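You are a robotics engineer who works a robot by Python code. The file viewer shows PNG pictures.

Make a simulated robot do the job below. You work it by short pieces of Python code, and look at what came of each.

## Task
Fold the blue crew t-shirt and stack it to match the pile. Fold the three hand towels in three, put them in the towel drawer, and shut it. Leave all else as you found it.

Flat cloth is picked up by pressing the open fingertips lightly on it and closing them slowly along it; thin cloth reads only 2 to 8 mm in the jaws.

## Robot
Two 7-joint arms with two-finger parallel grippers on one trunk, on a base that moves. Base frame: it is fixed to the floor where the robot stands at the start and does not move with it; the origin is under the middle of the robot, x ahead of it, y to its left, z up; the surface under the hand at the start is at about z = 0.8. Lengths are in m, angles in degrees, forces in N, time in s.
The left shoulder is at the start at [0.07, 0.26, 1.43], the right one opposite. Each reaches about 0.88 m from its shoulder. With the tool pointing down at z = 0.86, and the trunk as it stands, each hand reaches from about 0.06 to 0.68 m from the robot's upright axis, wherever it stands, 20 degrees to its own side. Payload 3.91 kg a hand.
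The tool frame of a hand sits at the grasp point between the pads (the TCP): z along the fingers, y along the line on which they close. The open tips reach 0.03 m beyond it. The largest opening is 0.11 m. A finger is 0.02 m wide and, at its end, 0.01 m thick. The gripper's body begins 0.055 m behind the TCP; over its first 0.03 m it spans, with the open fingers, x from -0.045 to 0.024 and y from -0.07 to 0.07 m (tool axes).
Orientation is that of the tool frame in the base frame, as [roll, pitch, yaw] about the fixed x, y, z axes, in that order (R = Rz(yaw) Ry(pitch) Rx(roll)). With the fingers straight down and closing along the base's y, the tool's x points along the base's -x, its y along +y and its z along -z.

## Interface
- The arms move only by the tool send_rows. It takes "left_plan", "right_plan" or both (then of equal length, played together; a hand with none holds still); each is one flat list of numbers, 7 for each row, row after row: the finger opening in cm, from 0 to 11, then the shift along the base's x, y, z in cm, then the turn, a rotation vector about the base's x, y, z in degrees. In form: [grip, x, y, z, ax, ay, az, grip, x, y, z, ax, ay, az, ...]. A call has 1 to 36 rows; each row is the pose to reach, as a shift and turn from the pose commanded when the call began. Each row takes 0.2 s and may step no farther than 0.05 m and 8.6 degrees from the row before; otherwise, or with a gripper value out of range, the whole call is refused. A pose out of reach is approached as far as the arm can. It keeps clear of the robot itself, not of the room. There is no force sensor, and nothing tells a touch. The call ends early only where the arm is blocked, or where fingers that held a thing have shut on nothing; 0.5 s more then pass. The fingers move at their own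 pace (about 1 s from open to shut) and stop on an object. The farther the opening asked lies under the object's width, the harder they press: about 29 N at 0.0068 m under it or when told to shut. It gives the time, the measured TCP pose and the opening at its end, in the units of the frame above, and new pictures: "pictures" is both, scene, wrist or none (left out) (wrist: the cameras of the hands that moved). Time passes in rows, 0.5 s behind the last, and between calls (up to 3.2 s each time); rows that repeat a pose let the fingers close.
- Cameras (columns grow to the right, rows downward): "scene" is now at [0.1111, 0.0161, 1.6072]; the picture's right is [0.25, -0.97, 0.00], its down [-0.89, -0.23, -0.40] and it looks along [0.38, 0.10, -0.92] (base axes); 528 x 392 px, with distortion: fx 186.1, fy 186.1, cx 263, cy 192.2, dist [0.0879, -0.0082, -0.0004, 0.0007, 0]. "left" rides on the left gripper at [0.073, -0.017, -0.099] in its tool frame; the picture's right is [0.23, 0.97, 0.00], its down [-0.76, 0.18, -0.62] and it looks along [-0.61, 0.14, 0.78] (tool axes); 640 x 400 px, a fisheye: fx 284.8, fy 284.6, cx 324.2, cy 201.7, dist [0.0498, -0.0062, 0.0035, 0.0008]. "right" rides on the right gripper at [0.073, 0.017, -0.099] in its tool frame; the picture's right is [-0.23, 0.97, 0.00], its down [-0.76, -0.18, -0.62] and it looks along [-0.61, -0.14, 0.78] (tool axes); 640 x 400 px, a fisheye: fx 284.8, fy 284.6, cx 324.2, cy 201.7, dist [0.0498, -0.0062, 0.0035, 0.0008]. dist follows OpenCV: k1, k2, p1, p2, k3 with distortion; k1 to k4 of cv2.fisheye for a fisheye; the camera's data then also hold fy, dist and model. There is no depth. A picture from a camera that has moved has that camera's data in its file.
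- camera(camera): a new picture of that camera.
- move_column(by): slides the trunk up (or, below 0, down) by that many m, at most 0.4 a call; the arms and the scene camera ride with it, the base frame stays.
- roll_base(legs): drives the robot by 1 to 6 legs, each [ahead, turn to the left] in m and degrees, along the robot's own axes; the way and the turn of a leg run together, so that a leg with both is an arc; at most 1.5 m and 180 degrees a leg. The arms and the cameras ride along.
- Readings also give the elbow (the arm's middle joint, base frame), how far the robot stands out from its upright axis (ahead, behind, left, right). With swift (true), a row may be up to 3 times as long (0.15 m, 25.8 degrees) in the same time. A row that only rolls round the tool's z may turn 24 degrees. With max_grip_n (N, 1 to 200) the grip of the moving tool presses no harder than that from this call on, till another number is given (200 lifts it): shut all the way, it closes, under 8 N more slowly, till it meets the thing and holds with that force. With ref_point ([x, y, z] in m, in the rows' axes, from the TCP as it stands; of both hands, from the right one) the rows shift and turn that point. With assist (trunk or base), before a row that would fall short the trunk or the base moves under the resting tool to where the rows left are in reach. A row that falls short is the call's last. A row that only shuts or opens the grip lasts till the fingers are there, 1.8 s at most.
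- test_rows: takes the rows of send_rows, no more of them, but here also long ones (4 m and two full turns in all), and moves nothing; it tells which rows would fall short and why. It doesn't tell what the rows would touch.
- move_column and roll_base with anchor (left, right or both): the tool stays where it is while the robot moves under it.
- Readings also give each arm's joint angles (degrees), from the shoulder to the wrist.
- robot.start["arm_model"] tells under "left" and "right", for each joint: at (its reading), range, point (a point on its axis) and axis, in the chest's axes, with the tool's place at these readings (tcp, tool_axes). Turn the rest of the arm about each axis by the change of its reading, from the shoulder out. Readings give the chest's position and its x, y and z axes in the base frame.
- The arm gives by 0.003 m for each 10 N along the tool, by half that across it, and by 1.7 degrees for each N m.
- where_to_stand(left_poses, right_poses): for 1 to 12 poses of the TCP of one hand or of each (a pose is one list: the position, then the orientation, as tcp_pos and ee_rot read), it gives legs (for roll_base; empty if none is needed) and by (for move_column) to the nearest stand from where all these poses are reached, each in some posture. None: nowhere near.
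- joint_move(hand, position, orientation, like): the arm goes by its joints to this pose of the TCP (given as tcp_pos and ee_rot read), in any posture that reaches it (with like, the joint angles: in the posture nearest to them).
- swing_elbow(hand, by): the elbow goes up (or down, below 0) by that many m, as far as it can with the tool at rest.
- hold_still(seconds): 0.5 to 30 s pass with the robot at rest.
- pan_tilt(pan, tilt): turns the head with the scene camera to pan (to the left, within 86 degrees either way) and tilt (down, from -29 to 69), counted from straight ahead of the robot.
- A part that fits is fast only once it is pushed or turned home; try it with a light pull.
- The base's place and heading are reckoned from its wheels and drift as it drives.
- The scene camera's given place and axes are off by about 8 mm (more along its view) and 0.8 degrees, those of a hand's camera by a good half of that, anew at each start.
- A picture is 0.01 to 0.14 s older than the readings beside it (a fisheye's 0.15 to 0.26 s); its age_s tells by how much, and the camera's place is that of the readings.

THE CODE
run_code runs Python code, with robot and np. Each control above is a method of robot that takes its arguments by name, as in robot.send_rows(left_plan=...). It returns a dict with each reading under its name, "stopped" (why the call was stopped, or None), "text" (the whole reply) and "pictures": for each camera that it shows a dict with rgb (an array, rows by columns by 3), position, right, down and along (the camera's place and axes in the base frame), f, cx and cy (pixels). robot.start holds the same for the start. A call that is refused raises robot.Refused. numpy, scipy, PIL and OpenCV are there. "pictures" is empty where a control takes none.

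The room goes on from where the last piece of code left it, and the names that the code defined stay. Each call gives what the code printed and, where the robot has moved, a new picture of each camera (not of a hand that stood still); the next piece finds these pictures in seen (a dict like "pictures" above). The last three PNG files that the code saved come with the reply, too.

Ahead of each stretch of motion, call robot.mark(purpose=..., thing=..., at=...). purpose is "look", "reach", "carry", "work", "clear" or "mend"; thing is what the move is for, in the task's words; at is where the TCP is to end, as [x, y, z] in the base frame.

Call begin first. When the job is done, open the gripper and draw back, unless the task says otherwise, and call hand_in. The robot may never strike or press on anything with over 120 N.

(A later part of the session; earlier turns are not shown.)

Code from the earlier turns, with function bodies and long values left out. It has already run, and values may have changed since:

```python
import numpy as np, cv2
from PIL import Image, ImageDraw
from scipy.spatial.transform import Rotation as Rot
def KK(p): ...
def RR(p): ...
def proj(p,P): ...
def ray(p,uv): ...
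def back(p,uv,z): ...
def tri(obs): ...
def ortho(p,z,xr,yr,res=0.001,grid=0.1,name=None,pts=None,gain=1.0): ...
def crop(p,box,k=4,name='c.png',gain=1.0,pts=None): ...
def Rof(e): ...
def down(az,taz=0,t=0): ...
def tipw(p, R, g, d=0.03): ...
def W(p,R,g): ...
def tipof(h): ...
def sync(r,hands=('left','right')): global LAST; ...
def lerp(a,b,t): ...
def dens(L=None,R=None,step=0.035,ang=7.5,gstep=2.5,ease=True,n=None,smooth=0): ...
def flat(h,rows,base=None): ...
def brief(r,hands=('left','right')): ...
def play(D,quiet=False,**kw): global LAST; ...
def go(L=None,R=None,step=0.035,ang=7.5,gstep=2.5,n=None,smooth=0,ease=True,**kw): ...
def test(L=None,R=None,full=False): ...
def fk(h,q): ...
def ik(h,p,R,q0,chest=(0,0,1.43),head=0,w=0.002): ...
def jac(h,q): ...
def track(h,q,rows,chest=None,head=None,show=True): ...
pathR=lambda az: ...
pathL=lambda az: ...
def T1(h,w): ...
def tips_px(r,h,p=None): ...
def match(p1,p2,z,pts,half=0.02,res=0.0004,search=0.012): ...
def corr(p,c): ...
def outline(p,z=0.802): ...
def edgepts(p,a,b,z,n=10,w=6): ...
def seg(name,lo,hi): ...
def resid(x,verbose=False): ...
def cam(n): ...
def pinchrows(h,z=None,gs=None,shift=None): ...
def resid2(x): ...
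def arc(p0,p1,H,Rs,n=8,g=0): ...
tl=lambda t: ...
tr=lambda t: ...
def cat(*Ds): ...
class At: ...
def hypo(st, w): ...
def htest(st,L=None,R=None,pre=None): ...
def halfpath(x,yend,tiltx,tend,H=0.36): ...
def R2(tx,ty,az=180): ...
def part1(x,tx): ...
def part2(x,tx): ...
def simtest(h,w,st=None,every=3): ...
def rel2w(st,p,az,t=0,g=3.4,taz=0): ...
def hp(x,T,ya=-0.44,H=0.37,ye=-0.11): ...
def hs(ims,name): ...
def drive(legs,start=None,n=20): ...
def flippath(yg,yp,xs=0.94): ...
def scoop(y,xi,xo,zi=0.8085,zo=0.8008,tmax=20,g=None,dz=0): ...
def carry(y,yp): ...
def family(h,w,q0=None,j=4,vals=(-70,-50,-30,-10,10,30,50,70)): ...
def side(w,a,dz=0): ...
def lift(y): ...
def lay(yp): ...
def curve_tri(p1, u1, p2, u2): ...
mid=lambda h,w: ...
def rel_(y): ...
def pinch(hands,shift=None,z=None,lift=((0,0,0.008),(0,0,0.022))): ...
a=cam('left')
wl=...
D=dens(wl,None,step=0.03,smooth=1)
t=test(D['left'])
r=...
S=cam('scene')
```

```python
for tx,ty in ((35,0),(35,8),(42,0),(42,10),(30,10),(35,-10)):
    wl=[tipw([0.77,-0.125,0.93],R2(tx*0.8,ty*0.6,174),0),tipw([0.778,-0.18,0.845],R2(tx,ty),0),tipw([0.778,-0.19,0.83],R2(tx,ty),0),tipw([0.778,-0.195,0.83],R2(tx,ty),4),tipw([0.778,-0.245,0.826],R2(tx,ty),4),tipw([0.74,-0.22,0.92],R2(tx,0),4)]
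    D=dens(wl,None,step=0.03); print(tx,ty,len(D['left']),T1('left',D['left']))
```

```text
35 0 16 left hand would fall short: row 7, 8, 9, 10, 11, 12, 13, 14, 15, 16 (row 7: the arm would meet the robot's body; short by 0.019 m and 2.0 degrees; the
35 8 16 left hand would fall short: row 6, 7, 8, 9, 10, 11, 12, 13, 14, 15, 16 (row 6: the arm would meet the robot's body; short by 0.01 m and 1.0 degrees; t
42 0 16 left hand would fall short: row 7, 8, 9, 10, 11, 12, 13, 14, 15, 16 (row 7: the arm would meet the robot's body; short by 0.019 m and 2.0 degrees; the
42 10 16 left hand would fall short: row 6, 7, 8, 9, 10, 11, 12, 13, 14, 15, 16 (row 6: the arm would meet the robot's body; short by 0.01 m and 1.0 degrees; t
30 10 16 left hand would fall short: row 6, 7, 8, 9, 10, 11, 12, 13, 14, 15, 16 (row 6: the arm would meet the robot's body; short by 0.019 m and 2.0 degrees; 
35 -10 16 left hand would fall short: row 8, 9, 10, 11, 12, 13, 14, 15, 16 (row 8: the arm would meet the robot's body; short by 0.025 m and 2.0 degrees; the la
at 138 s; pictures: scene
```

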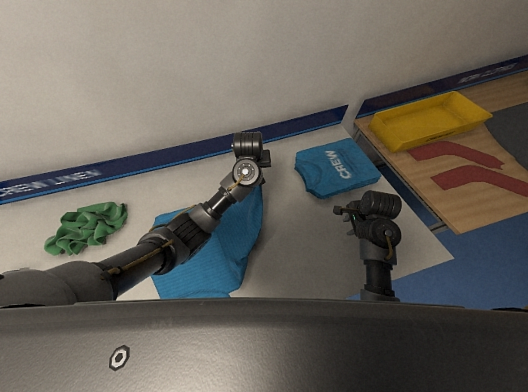

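```python
bx,by,bh=LAST['robot x, y, heading']
def setdown(tx,ty): return [tipw([0.765,-0.10,0.96],R2(tx*0.8,ty*0.6,174),0),tipw([0.778,-0.18,0.845],R2(tx,ty),0),tipw([0.778,-0.19,0.83],R2(tx,ty),0),tipw([0.778,-0.195,0.83],R2(tx,ty),4),tipw([0.778,-0.245,0.826],R2(tx,ty),4),tipw([0.74,-0.22,0.92],R2(tx,0),4)]
for st in ((bx,by,bh,-0.1),(bx,by,bh,-0.15),(bx,by,-30,0),(bx,by,-33,0)):
    for tx,ty in ((15,0),(25,0)):
        w=hypo(st,setdown(tx,ty)); print(st,tx,T1('left',dens(w,None,step=0.03)['left'][:36]))
```

```text
(0.2081, 0.0943, -18.4, -0.1) 15 left hand would fall short: row 5, 6, 7, 8, 9, 10, 11, 12, 13, 14, 15, 16 (row 5: the arm would meet the robot's body; short by 0.019 m and 1.0 degree
(0.2081, 0.0943, -18.4, -0.1) 25 left hand would fall short: row 8, 9, 10, 11, 12, 13, 14, 15, 16 (row 8: the arm would meet the robot's body; short by 0.014 m and 1.0 degrees; no cle
(0.2081, 0.0943, -18.4, -0.15) 15 left hand would fall short: row 4, 7, 8, 9, 10, 11, 12, 13, 14, 15, 16, 17 (row 4: joint 6 at its end (1 is at the shoulder); short by 0.006 m and 1.0
(0.2081, 0.0943, -18.4, -0.15) 25 left hand would fall short: row 12, 13, 14, 15, 16, 17 (row 12: the arm would meet the robot's body; short by 0.023 m and 0.0 degrees; no clear postur
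(0.2081, 0.0943, -30, 0) 15 left hand would fall short: row 11, 12, 13, 14 (row 11: the arm is stretched; short by 0.005 m and 0.0 degrees; another posture of the arm reaches the
(0.2081, 0.0943, -30, 0) 25 left hand would fall short: row 12, 13, 14 (row 12: the arm is stretched; short by 0.024 m and 0.0 degrees; another posture of the arm reaches the las
(0.2081, 0.0943, -33, 0) 15 left hand would fall short: row 13, 14, 15 (row 13: the arm is stretched; short by 0.017 m and 0.0 degrees; another posture of the arm reaches the las
(0.2081, 0.0943, -33, 0) 25 left hand would fall short: row 13, 14 (row 13: the arm would meet the robot's body; short by 0.012 m and 0.0 degrees; another posture of the arm reac
at 138 s; pictures: scene
```

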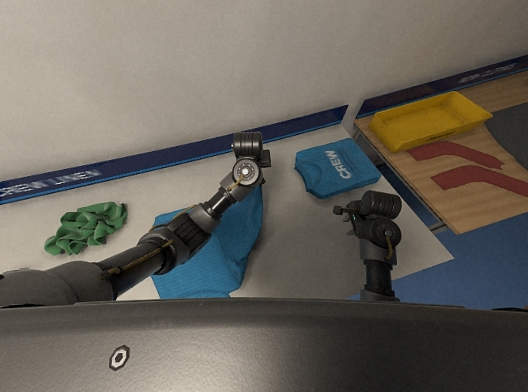

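```python
r=robot.roll_base(legs=[[0,-13]],anchor='left'); sync(r); brief(r)
wl=[tipw([0.765,-0.12,0.94],R2(16,0,174),0),tipw([0.772,-0.178,0.85],R2(14,0),0),tipw([0.772,-0.188,0.832],R2(13,0),0),tipw([0.772,-0.192,0.832],R2(13,0),4),tipw([0.762,-0.228,0.832],R2(13,-4),4.5),tipw([0.73,-0.20,0.92],R2(13,0),4)]
D=dens(wl,None,step=0.03,gstep=1.6); t=test(D['left'])
if 'every row' in t['text']:
    r=play(D)
S=cam('scene'); ortho(S,0.805,(0.2,1.0),(-0.5,0.6),0.0009,name='a.png',gain=1.2)
```

```text
left tcp [0.7454, -0.0655, 1.0381] err_mm [0. 0. 0.] rot [-174.0, 19.0, 165.5] aerr 0.0 open 0.0058 j [25.5, 9.7, -40.7, 102.9, 46.1, -105.4, 12.2] elb [0.58, 0.214, 1.1]
right tcp [0.355, -0.3797, 0.9307] err_mm [0. 0. 0.] rot [177.1, 0.2, 62.9] aerr 0.0 open 0.0403 j [-4.3, -0.6, 10.0, 113.2, 2.6, -106.0, 72.4] elb [0.125, -0.168, 1.05]
t 141.1 stopped None base [0.2021, 0.091, -32.3] chest z 1.4295
left hand would fall short: row 12 (row 12: the arm is stretched; short by 0.006 m and 1.0 degrees; another posture of the arm reaches the last pose; with assist the robot looks for a place from which the rows are in reach)
at 141 s; pictures: scene, right, left, a.png
```

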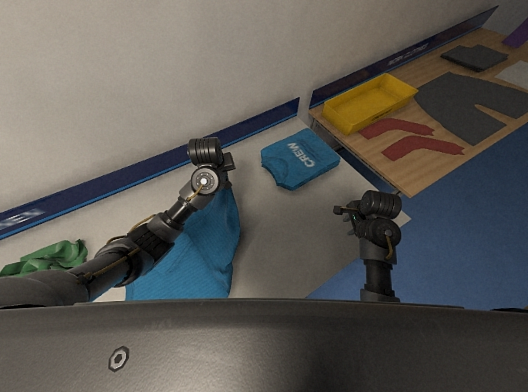

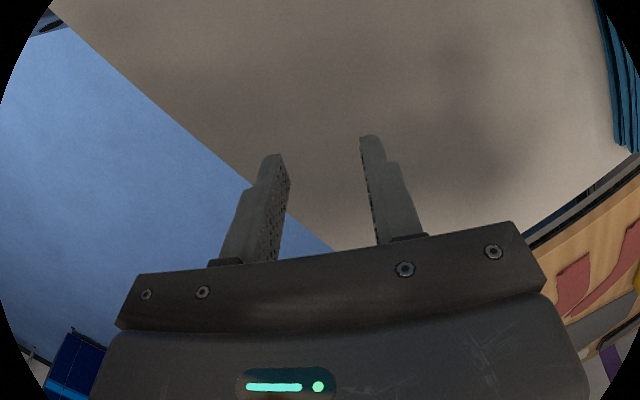

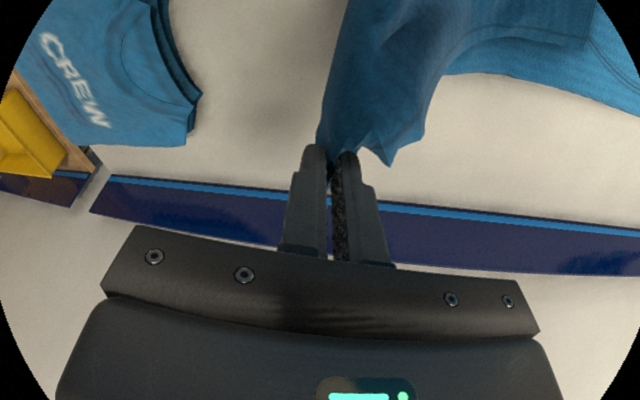

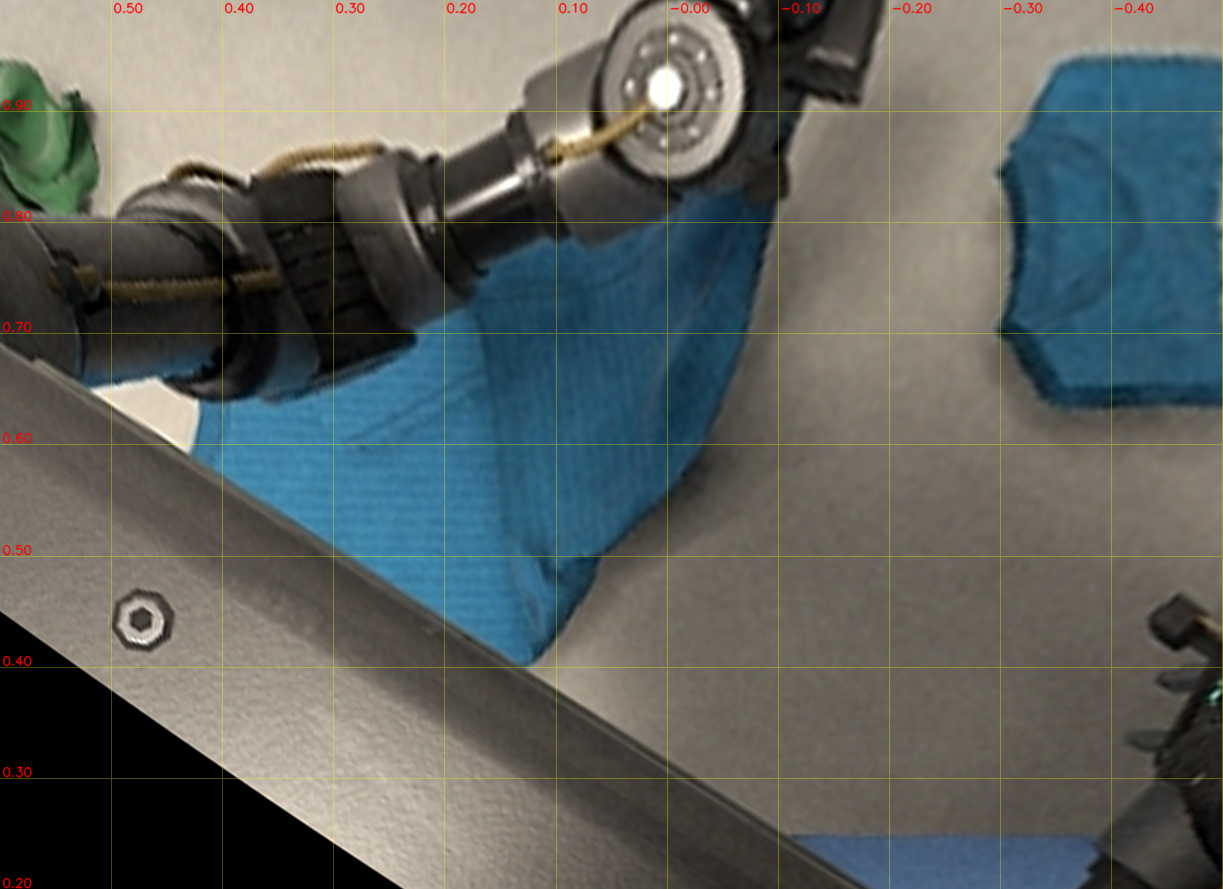

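```python
wl=[tipw([0.765,-0.12,0.94],R2(16,0,174),0),tipw([0.772,-0.178,0.85],R2(14,0),0),tipw([0.772,-0.188,0.832],R2(13,0),0),tipw([0.770,-0.192,0.832],R2(13,0),4),tipw([0.757,-0.222,0.835],R2(13,-6),4.5),tipw([0.72,-0.20,0.93],R2(13,0),4)]
D=dens(wl,None,step=0.03,gstep=1.6); t=test(D['left'])
if 'every row' in t['text']:
    r=play(D)
S=cam('scene'); ortho(S,0.805,(0.2,1.0),(-0.5,0.6),0.0009,name='a.png',gain=1.2)
a=cam('left'); ortho(a,0.805,(0.4,0.95),(-0.35,0.45),0.0007,grid=0.05,name='b.png',gain=1.2)
```

```text
every row is in reach
left tcp [0.7134, -0.1995, 0.9594] err_mm [0.1 0.5 0.2] rot [180.0, 13.3, -179.9] aerr 0.3 open 0.0403 j [33.4, -9.4, -36.4, 65.0, 4.6, -92.5, 63.9] elb [0.548, 0.087, 1.134]
t 146.6 stopped None base [0.2021, 0.091, -32.3] chest z 1.4292
at 147 s; pictures: scene, left, a.png, b.png
```

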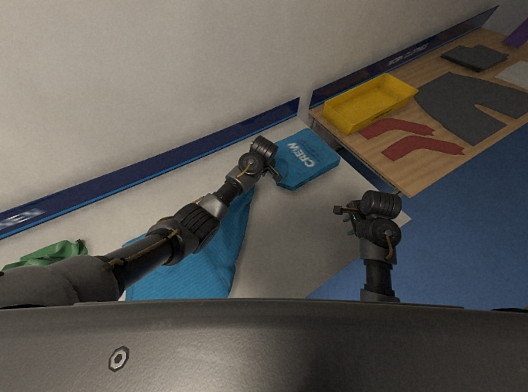

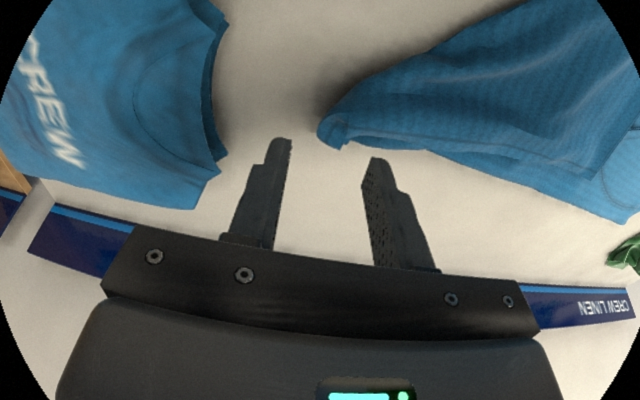

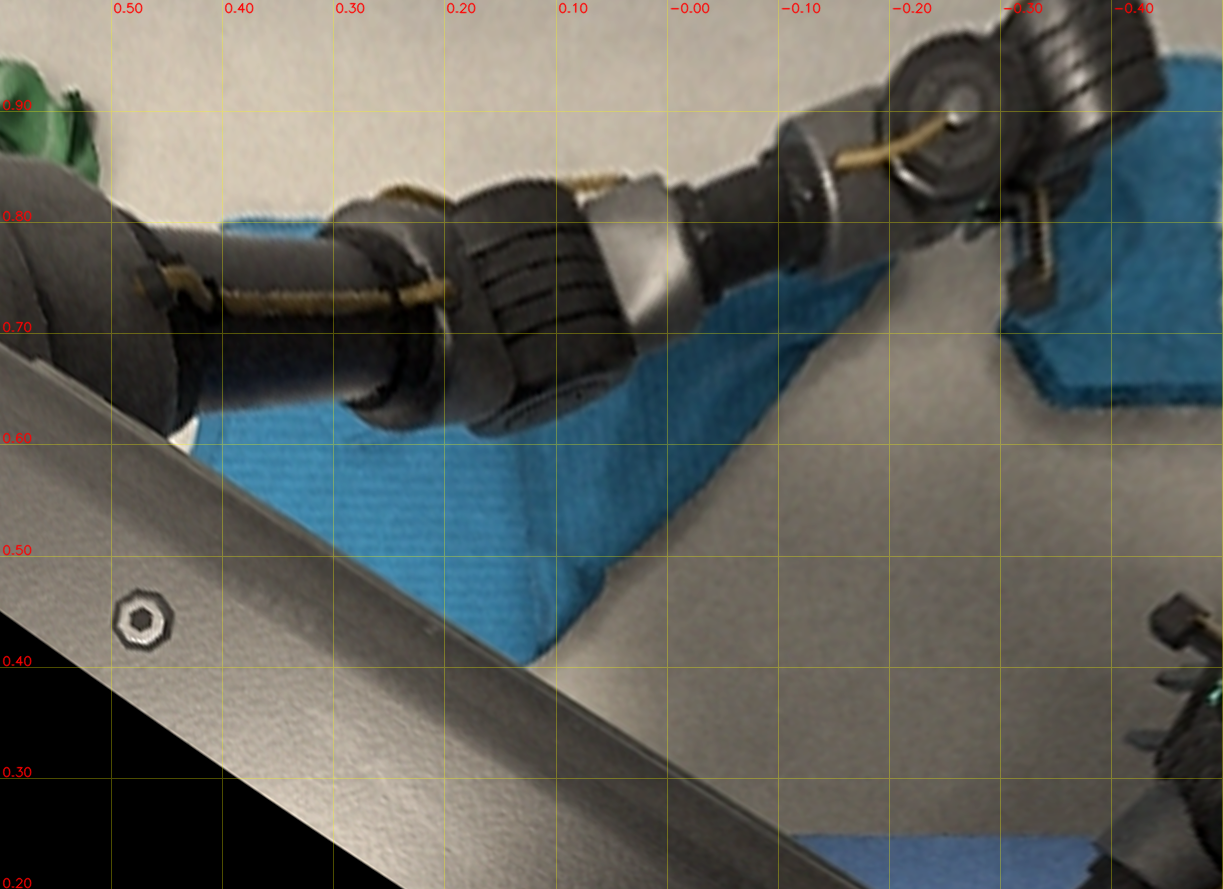

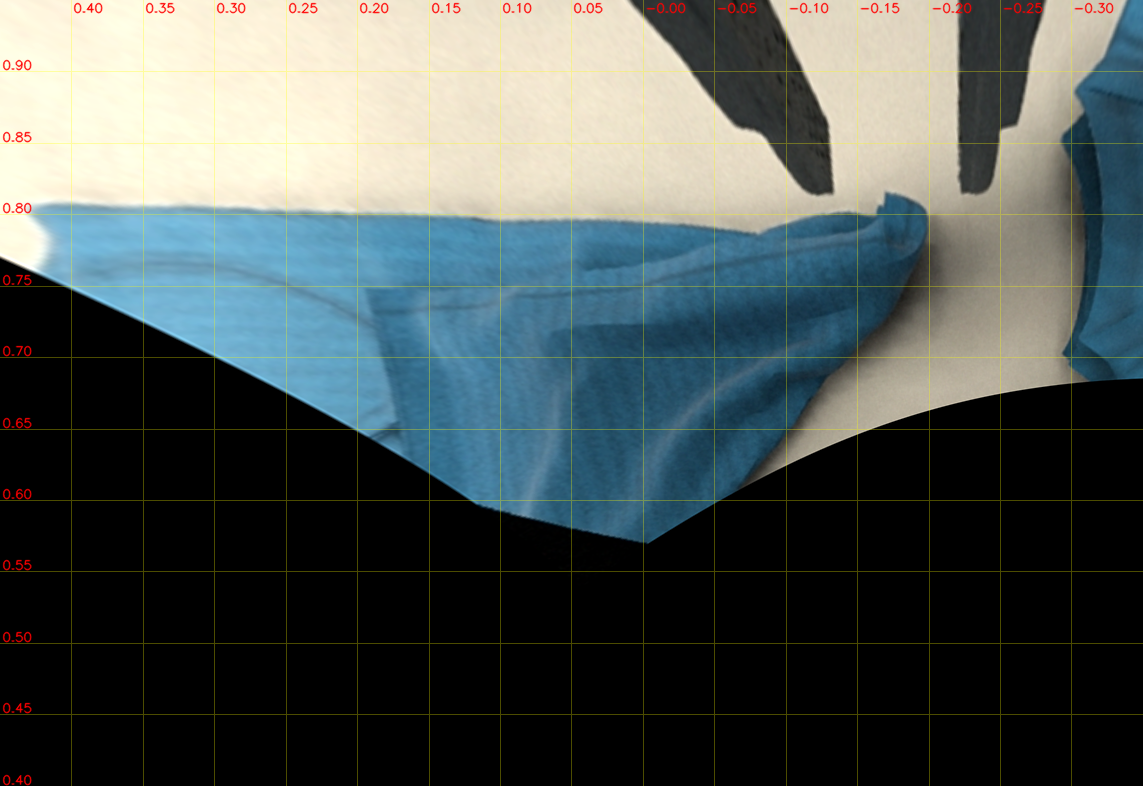

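```python
wl=[tipw([0.725,0.02,0.92],down(160,-30,10),3.6),tipw([0.722,0.168,0.86],down(135,-45,4),3.6)]
D=dens(wl,None,step=0.045,smooth=2); t=test(D['left'])
if 'every row' in t['text']:
    robot.mark(purpose="mend",thing="blue crew t-shirt",at=list(wl[-1][0]))
    r=play(D)
    a=cam('left'); ortho(a,0.81,(0.6,0.86),(0.03,0.33),0.0004,grid=0.05,name='b.png',gain=1.2)
```

```text
every row is in reach
left tcp [0.721, 0.1697, 0.8896] err_mm [ 0.5  0.2 -0.3] rot [180.0, 4.2, 135.1] aerr 0.2 open 0.0374 j [-0.3, -5.6, 24.9, 103.3, -18.4, -97.6, -19.6] elb [0.41, 0.24, 1.051]
t 149.7 stopped None base [0.2021, 0.091, -32.3] chest z 1.4292
at 150 s; pictures: scene, left, b.png
```

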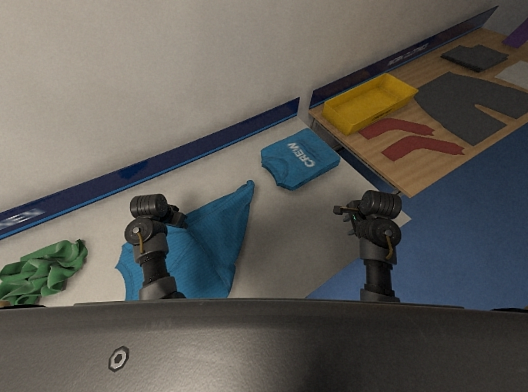

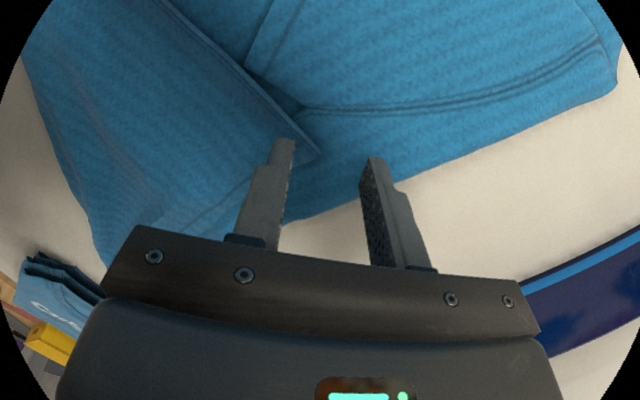

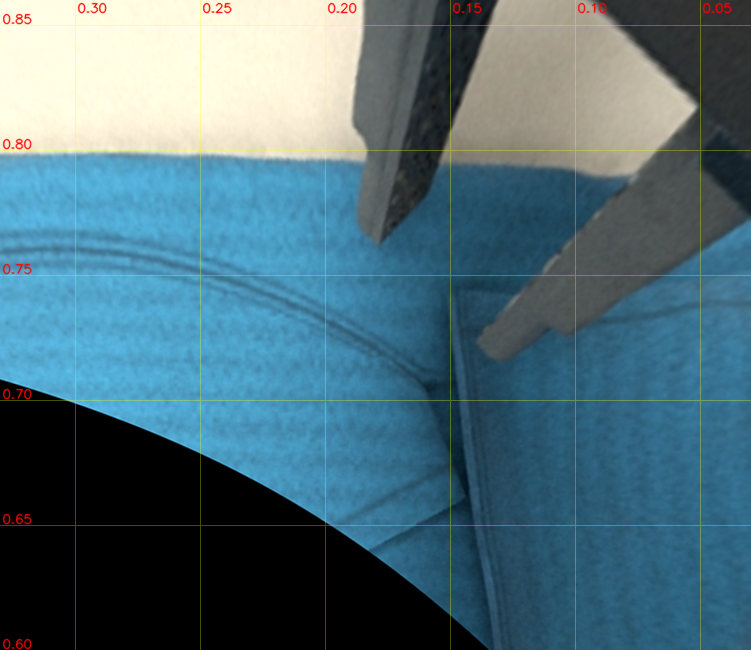

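```python
r=go([tipw([0.715,0.134,0.835],down(135,-45,2),3.6),tipw([0.715,0.134,0.8055],down(135,-45,2),3.6)],None,step=0.018)
r=pinch(['left'],shift={'left':[-0.01,-0.01,0]},lift=((0,0,0.01),(-0.004,-0.004,0.03),(-0.012,-0.014,0.06)))
```

```text
left tcp [0.7154, 0.1344, 0.8363] err_mm [ 1.1 -0.3  0.8] rot [179.8, 2.2, 135.1] aerr 0.3 open 0.0346 j [-0.1, -0.6, 12.9, 91.4, -16.1, -89.1, -9.6] elb [0.427, 0.261, 1.051]
t 151.5 stopped None base [0.2021, 0.091, -32.3] chest z 1.4293
left tcp [0.6927, 0.1106, 0.8953] err_mm [ 0.4 -0.1 -0.2] rot [179.9, 2.2, 134.8] aerr 0.3 open 0.0032 j [-1.3, -3.9, 10.7, 103.9, -15.7, -100.3, -8.4] elb [0.409, 0.245, 1.051]
t 154.0 stopped None base [0.2021, 0.091, -32.3] chest z 1.4292
at 154 s; pictures: scene, left
```

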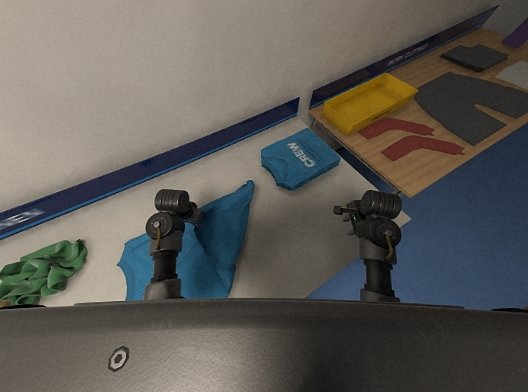

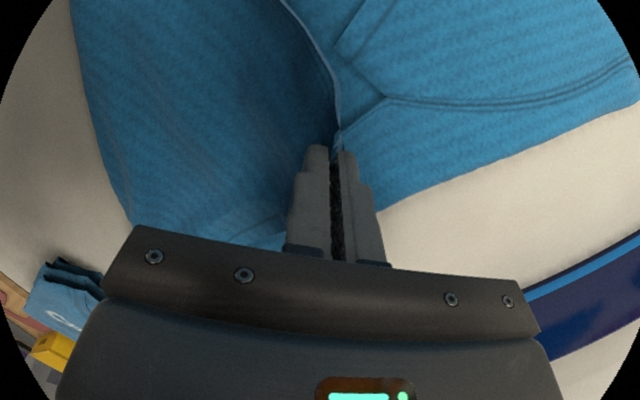

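```python
robot.mark(purpose="mend",thing="blue crew t-shirt",at=[0.43,-0.22,0.86])
r=go([tipw([0.67,0.08,0.97],down(145,-32,22),0)],None,step=0.03,quiet=True)
r=robot.roll_base(legs=[[-0.115,-23]]); sync(r); brief(r)
wl=[tipw([0.485,-0.13,0.94],down(128,-50,14),0),tipw([0.44,-0.205,0.85],down(135,-45,6),0),tipw([0.43,-0.220,0.822],down(135,-45,4),0)]
D=dens(wl,None,step=0.03,smooth=1.2); t=test(D['left'])
if 'every row' in t['text']:
    r=play(D)
S=cam('scene'); ortho(S,0.805,(0.2,1.0),(-0.5,0.6),0.0009,name='a.png',gain=1.2)
```

```text
left tcp [0.5374, -0.017, 0.9984] err_mm [0. 0. 0.] rot [178.6, 21.9, 121.0] aerr 0.0 open 0.0032 j [-10.0, -5.1, 4.1, 129.1, -17.7, -97.3, 8.4] elb [0.33, 0.269, 1.053]
right tcp [0.0723, -0.3231, 0.9307] err_mm [0. 0. 0.] rot [177.0, 0.1, 39.4] aerr 0.0 open 0.0403 j [-4.2, -0.6, 10.1, 113.1, 2.6, -106.0, 72.3] elb [-0.054, -0.038, 1.05]
t 158.1 stopped None base [0.125, 0.1689, -55.6] chest z 1.4292
every row is in reach
left tcp [0.4294, -0.2194, 0.851] err_mm [ 0.9 -0.9 -0.9] rot [179.9, 4.0, 135.0] aerr 0.1 open 0.0032 j [20.3, -6.9, -29.5, 66.2, -14.6, -84.0, 55.3] elb [0.413, 0.096, 1.088]
t 160.7 stopped None base [0.125, 0.1689, -55.6] chest z 1.4292
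at 161 s; pictures: scene, right, left, a.png
```

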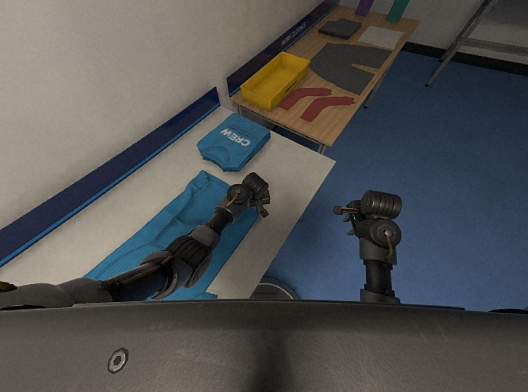

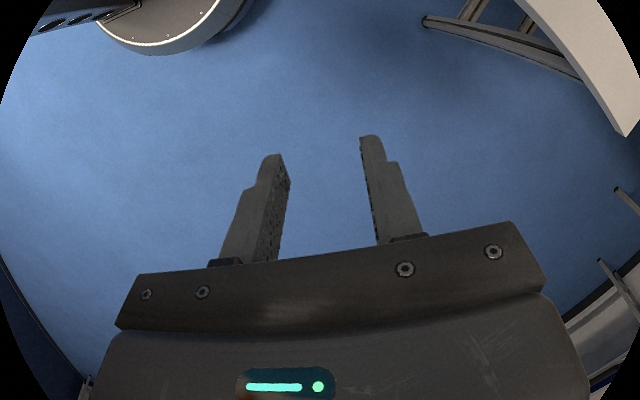

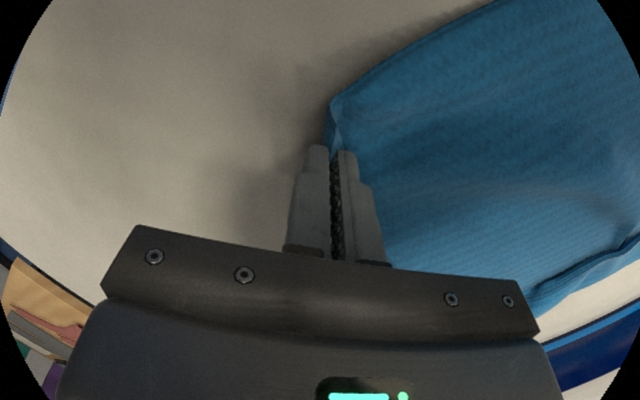

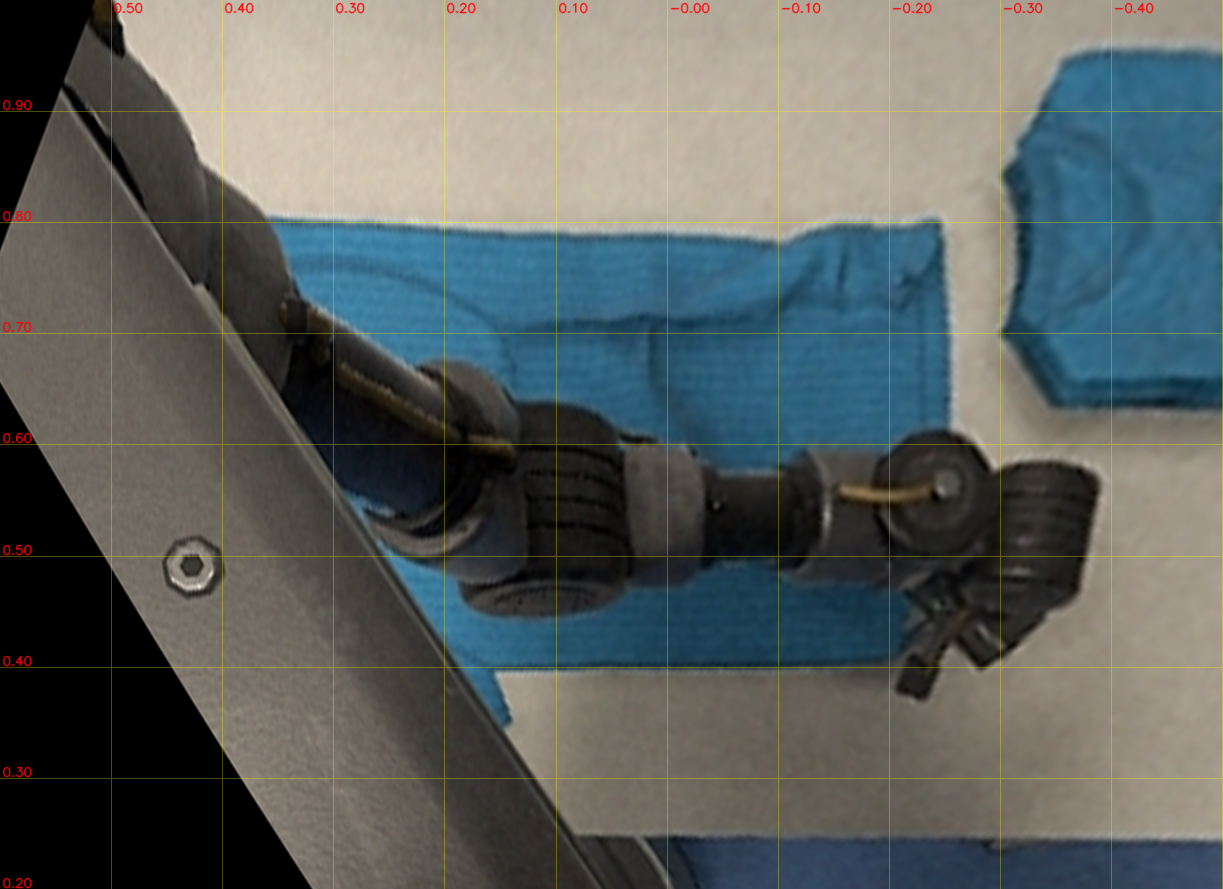

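```python
st=tuple(LAST['robot x, y, heading'])+(0,)
wl=[tipw([0.428,-0.222,0.819],down(135,-45,4),3.5),tipw([0.395,-0.255,0.813],down(135,-45,6),4.2),tipw([0.41,-0.22,0.89],down(115,-50,8),4.0),rel2w(st,[0.40,0.16,0.89],100,6,4.0)]
D=dens(wl,None,step=0.03,gstep=1.5,ang=8.3); t=test(D['left'])
if 'every row' in t['text']:
    robot.mark(purpose="mend",thing="blue crew t-shirt",at=[0.31,0.28,0.92])
    r=play(D)
    legs=[[-0.10,55.6]]; drive(legs)
    r=robot.roll_base(legs=legs); sync(r); brief(r)
    S=cam('scene'); ortho(S,0.803,(0.2,1.0),(-0.5,0.6),0.0009,grid=0.05,name='a.png',gain=1.2)
```

```text
every row is in reach
left tcp [0.4823, -0.0687, 0.9192] err_mm [ 1.1 -0.5 -0.6] rot [174.0, 1.1, 44.2] aerr 0.2 open 0.0419 j [66.9, 23.2, -111.7, 104.8, -63.4, -34.1, 88.6] elb [0.661, 0.058, 1.278]
t 167.2 stopped None base [0.1249, 0.169, -55.6] chest z 1.4297
end [0.04  0.214 0.   ] mast max x 0.179 nearest leg 0.772
left tcp [0.4291, 0.3922, 0.9193] err_mm [0. 0. 0.] rot [174.1, 1.1, 102.0] aerr 0.0 open 0.0419 j [66.9, 23.2, -111.6, 104.9, -63.5, -34.1, 88.8] elb [0.417, 0.611, 1.278]
right tcp [0.4257, -0.0899, 0.9302] err_mm [0. 0. 0.] rot [177.1, 0.1, 97.0] aerr 0.0 open 0.0403 j [-4.2, -0.6, 10.1, 113.0, 2.6, -105.9, 72.3] elb [0.116, -0.044, 1.05]
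t 170.8 stopped None base [0.0347, 0.2166, 2.0] chest z 1.4296
at 171 s; pictures: scene, right, left, a.png
```

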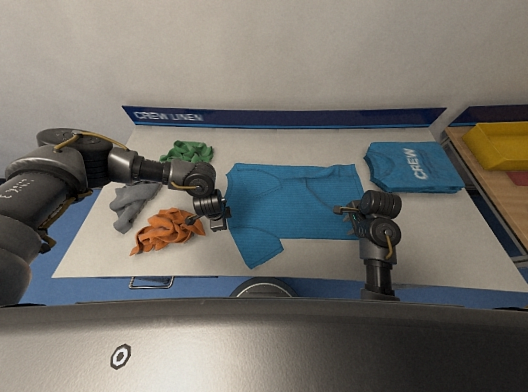

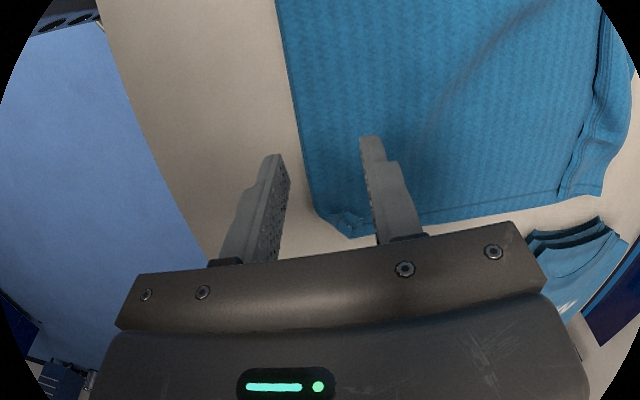

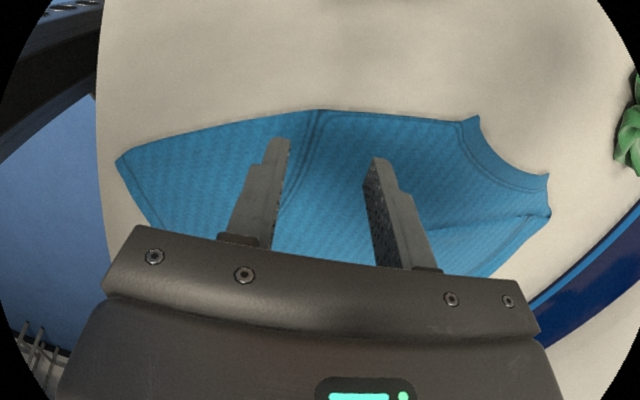

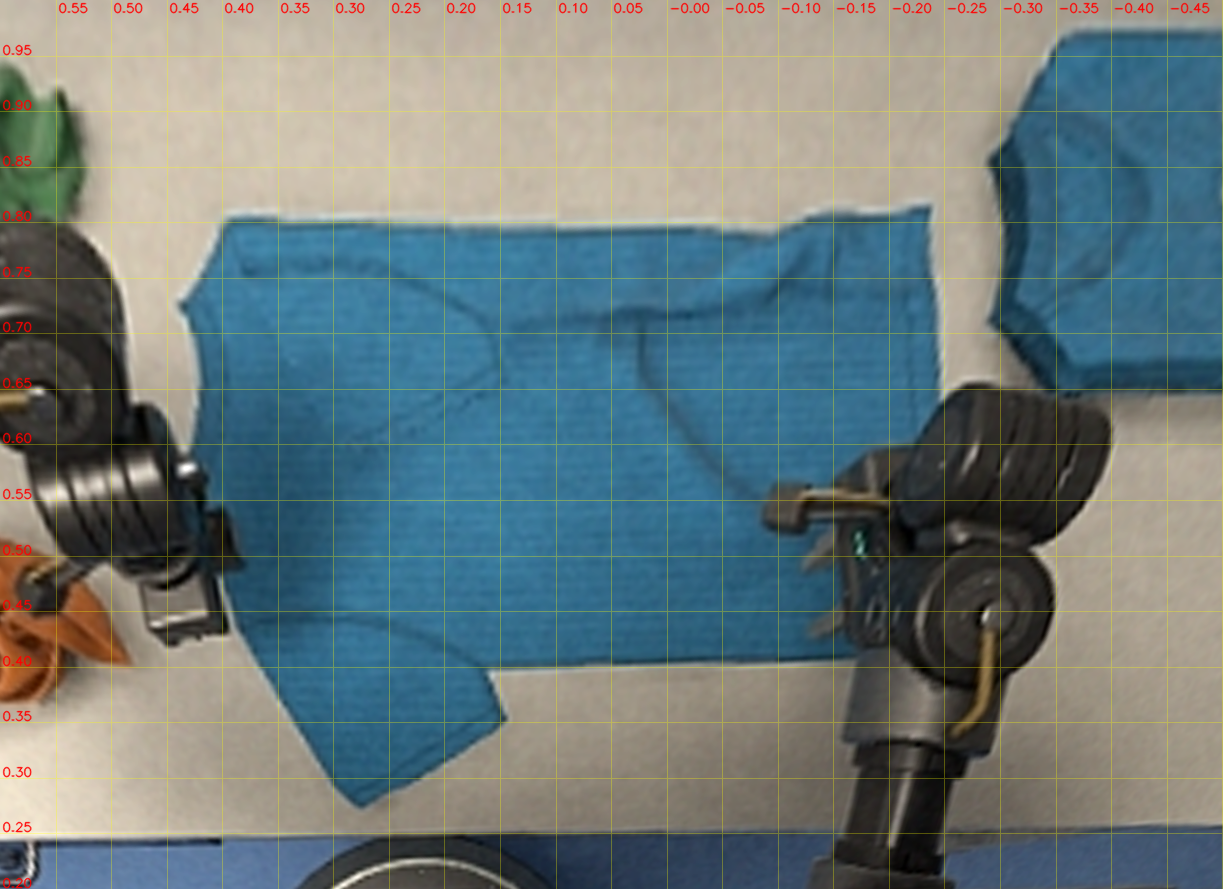

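```python
a=cam('left'); b=cam('right')
hs([ortho(a,0.802,(0.22,0.55),(0.2,0.48),0.0005,grid=0.05,gain=1.1),ortho(b,0.804,(0.35,0.85),(-0.33,0.0),0.0005,grid=0.05,gain=1.3)],'b.png')
for w in ([tipw([0.30,0.275,0.84],down(90),4),tipw([0.30,0.275,0.80],down(90),4),tipw([0.21,0.275,0.825],down(90),0)],):
    print(T1('left',dens(w)['left']))
```

```text
every row is in reach
at 171 s; pictures: scene, b.png
```

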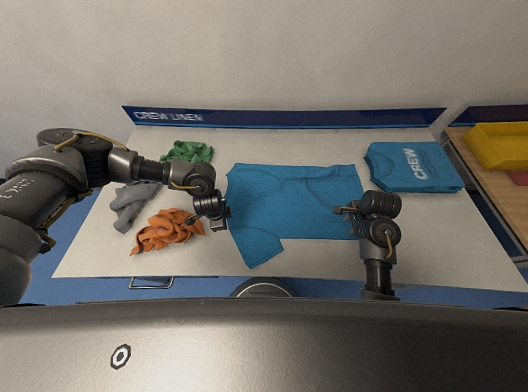

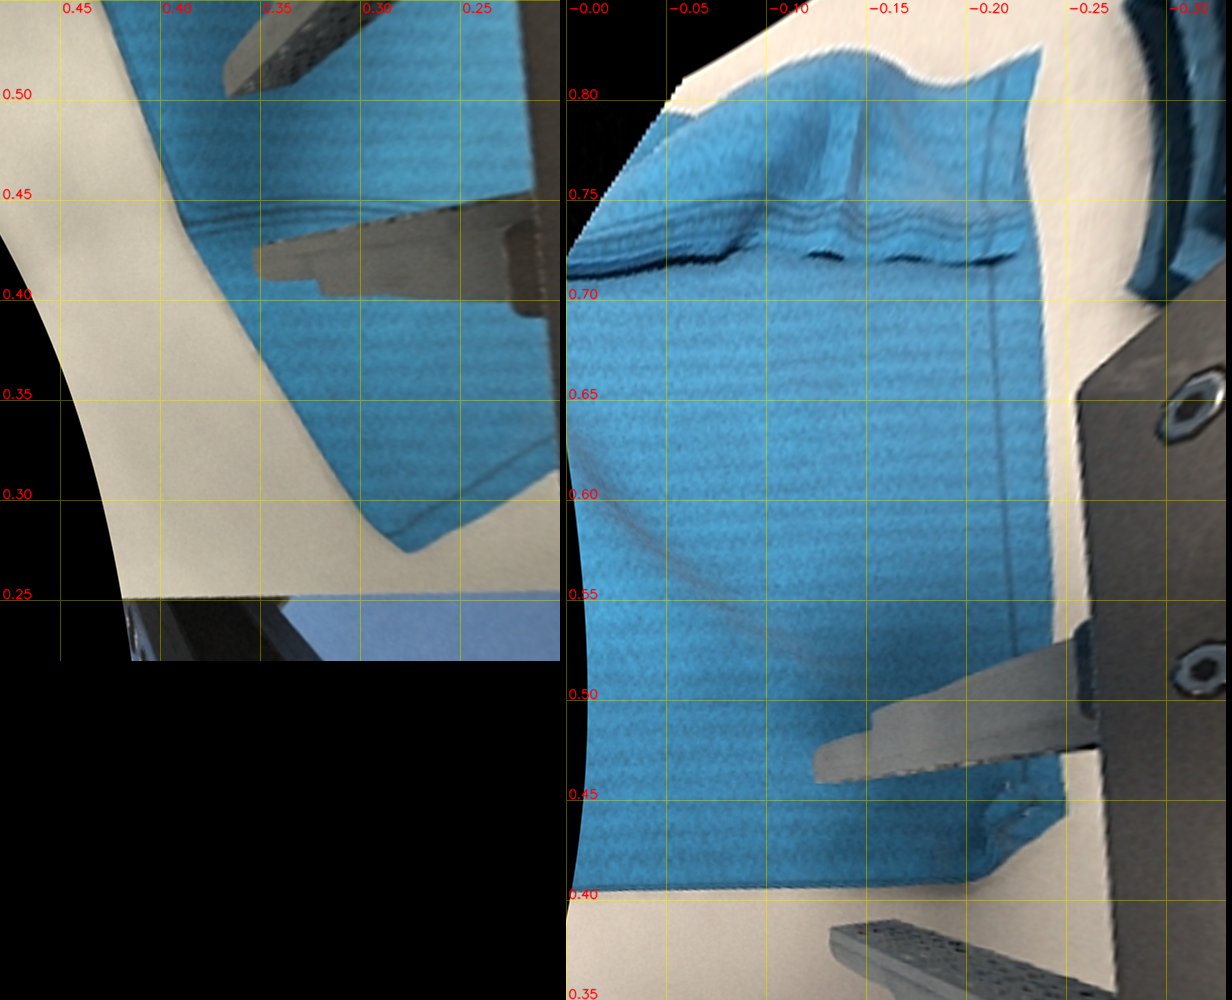

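```python
def scoopg(pi,u,dx,az,zi,zo,tmax=15,g=None,dz=0,lean=0):
    # pi: xy of the inner fingertip; u: azimuth from inner to outer finger; dx: gap
    d=np.array([np.cos(np.radians(u)),np.sin(np.radians(u)),0]); t=min(tmax,np.degrees(np.arctan2(zi-zo,dx))); w=dx/np.cos(np.radians(t))
    R=down(az,u+180,t); ax=d*np.cos(np.radians(t))+np.array([0,0,-np.sin(np.radians(t))])
    if lean: R=Rot.from_rotvec(R.apply([0,1,0])*np.radians(lean))*R
    c=np.array([pi[0],pi[1],zo+dz+0.01*abs(np.sin(np.radians(lean)))])+d*dx-ax*w/2
    return tipw(c,R,w*100 if g is None else g)
def scooprows(pi,u,dx0,az,zi,zo,tmax=15,end=0.008,lean=0,n=None):
    n=n or max(2,int(round((dx0-end-0.004)/0.0075)))
    return [scoopg(pi,u,d,az,zi,zo,tmax,lean=lean) for d in np.linspace(dx0,end+0.004,n+1)[1:]]+[scoopg(pi,u,end,az,zi,zo,tmax,g=0,lean=lean)]*4
PL,PR=(0.311,0.275),(0.441,-0.186); zi,zo=0.8016,0.7998
wl=[scoopg(PL,180,0.047,90,zi,zo,dz=0.04),scoopg(PL,180,0.047,90,zi,zo)]; wr=[scoopg(PR,180,0.045,90,zi,zo,dz=0.04),scoopg(PR,180,0.045,90,zi,zo)]
D=dens(wl,wr,step=0.025,smooth=1); 
with At(D): D2=cat({'left':scooprows(PL,180,0.047,90,zi,zo,n=5),'right':scooprows(PR,180,0.045,90,zi,zo,n=5)})
t=test(cat(D,D2)['left'],cat(D,D2)['right'])
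if 'every row' in t['text']:
    robot.mark(purpose="mend",thing="blue crew t-shirt",at=list(wl[-1][0]))
    r=play(D)
```

```text
every row is in reach
left tcp [0.2862, 0.2748, 0.8313] err_mm [-0.2 -0.2  0.6] rot [177.5, 0.0, 90.0] aerr 0.3 open 0.0482 j [50.7, 3.1, -118.7, 95.8, -63.1, -44.5, 90.7] elb [0.38, 0.48, 1.178]
right tcp [0.4169, -0.1859, 0.8316] err_mm [-0.4  0.1  0.9] rot [177.6, 0.0, 90.1] aerr 0.1 open 0.0434 j [-1.0, -2.0, 28.0, 92.2, 5.3, -88.2, 58.4] elb [0.134, -0.044, 1.05]
t 173.5 stopped None base [0.0347, 0.2166, 2.0] chest z 1.4295
at 173 s; pictures: scene, right, left
```

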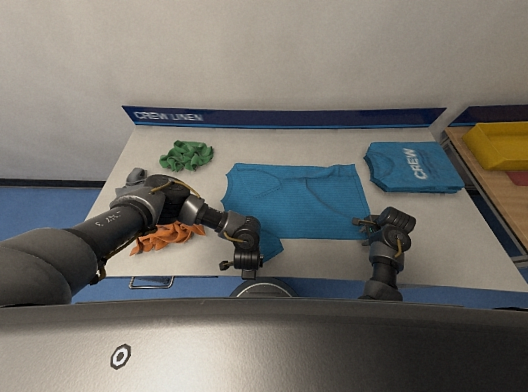

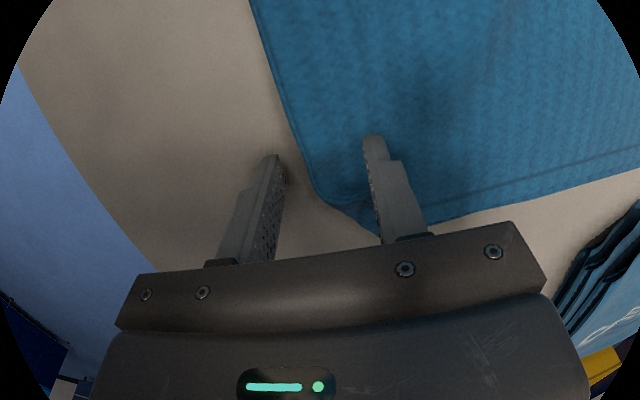

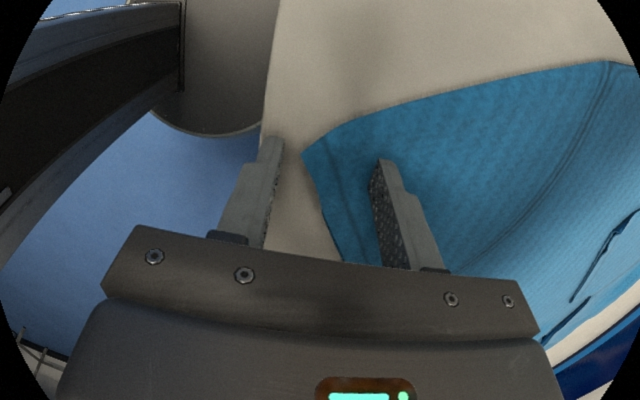

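```python
def playsafe(D,nclose):
    try: return play(D)
    except RuntimeError:
        if 'held thing' not in str(LAST['stopped']): raise
        return play({h:[v[nclose-1]]*4+v[nclose:] for h,v in D.items()})
D2={'left':scooprows(PL,180,0.047,90,zi,zo-0.0003,n=5),'right':scooprows(PR,180,0.045,90,zi,zo-0.0003,n=5)}
for h,P_ in (('left',PL),('right',PR)): D2[h]+=[tipw([P_[0]-0.005,P_[1],0.809],down(90,0,14),0),tipw([P_[0]-0.012,P_[1],0.824],down(90,0,11),0)]
robot.mark(purpose="mend",thing="blue crew t-shirt",at=list(D2['left'][-1][0]))
r=playsafe(D2,9)
a=cam('left'); b=cam('right')
Image.fromarray(np.vstack([crop(a,(200,50,460,230),3,None,1.2),crop(b,(200,50,460,230),3,None,1.5)])).save('a.png')
```

```text
left tcp [0.2927, 0.2749, 0.8538] err_mm [-0.6 -0.1  0.4] rot [168.8, 0.1, 89.9] aerr 0.2 open 0.0042 j [50.6, 1.6, -118.9, 101.2, -71.9, -55.3, 101.8] elb [0.38, 0.47, 1.177]
right tcp [0.4233, -0.1861, 0.8534] err_mm [ 0.  -0.1 -0. ] rot [169.1, 0.2, 90.1] aerr 0.2 open 0.0034 j [-0.6, -8.3, 36.8, 99.1, 1.3, -84.5, 52.8] elb [0.133, -0.006, 1.052]
t 176.8 stopped None base [0.0347, 0.2166, 2.0] chest z 1.4293
at 177 s; pictures: scene, right, left, a.png
```

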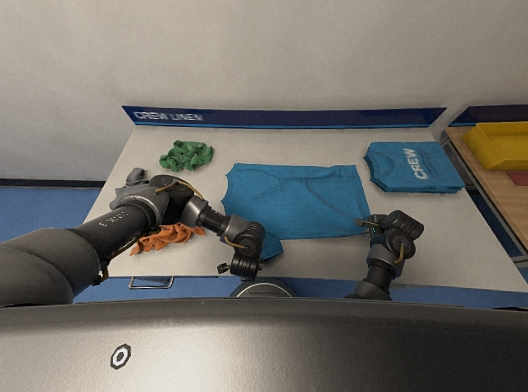

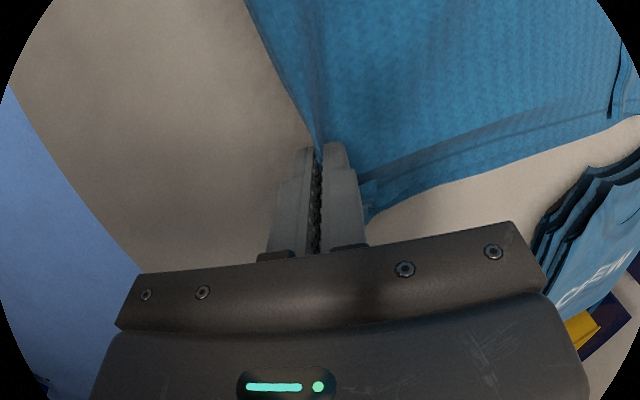

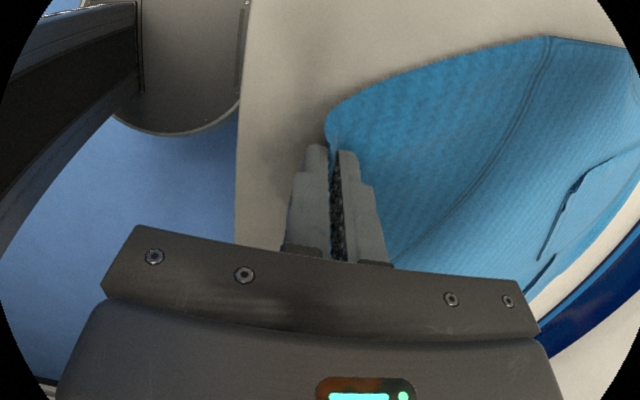

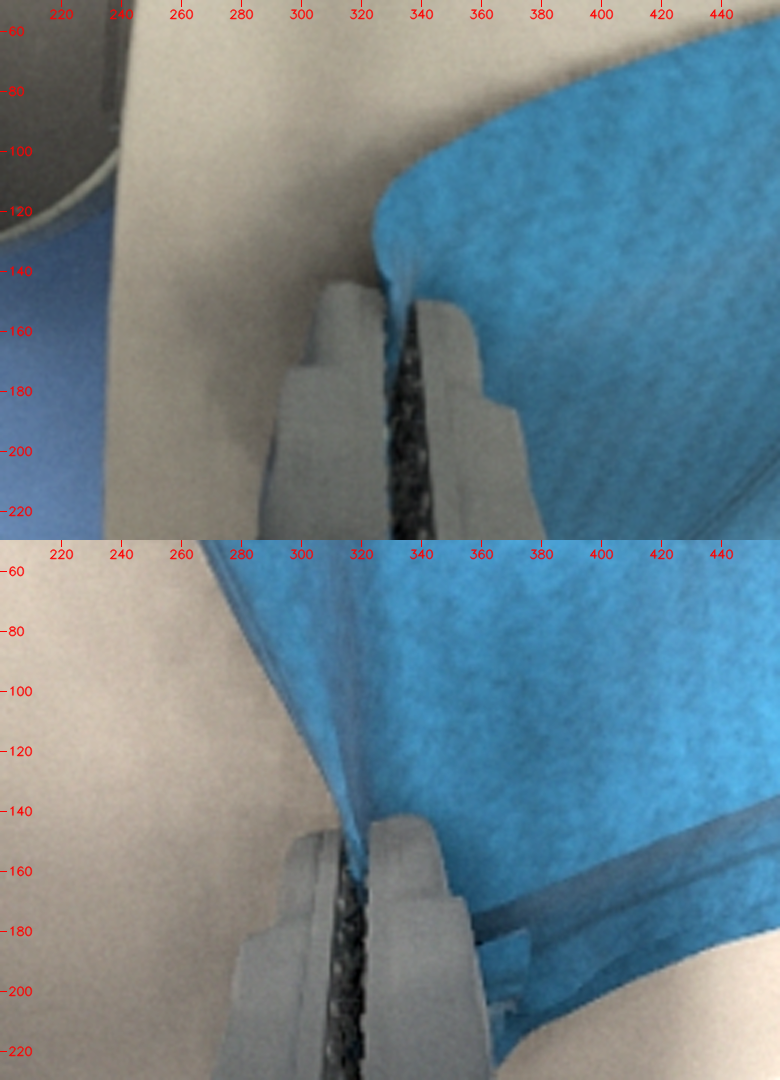

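```python
robot.mark(purpose="mend",thing="blue crew t-shirt",at=[0.085,0.24,0.855])
r=robot.roll_base(legs=[[-0.125,0]]); sync(r)
d=np.array([-0.088,-0.025,0])
wl=[tipw(tipof('left')+d,down(90,0,4),0)]; wr=[tipw(tipof('right')+d,down(90,0,4),0)]
D=dens(wl,wr,step=0.025); t=test(D['left'],D['right'])
if 'every row' in t['text']: r=play(D)
S=cam('scene'); ortho(S,0.803,(0.05,0.85),(-0.5,0.6),0.0009,grid=0.05,name='a.png',gain=1.2)
```

```text
every row is in reach
left tcp [0.0858, 0.2466, 0.8537] err_mm [-0.9  0.1  0.2] rot [175.9, 0.1, 90.1] aerr 0.2 open 0.0042 j [48.2, -7.5, -126.0, 102.9, -74.8, -50.3, 116.6] elb [0.241, 0.409, 1.168]
right tcp [0.2167, -0.2143, 0.8546] err_mm [-0.4  0.4  0.5] rot [176.0, -0.1, 89.8] aerr 0.2 open 0.0034 j [-5.9, -9.6, 43.8, 105.1, -0.3, -91.3, 47.9] elb [-0.027, -0.005, 1.053]
t 180.4 stopped None base [-0.0895, 0.2097, 2.1] chest z 1.4294
at 180 s; pictures: scene, right, left, a.png
```

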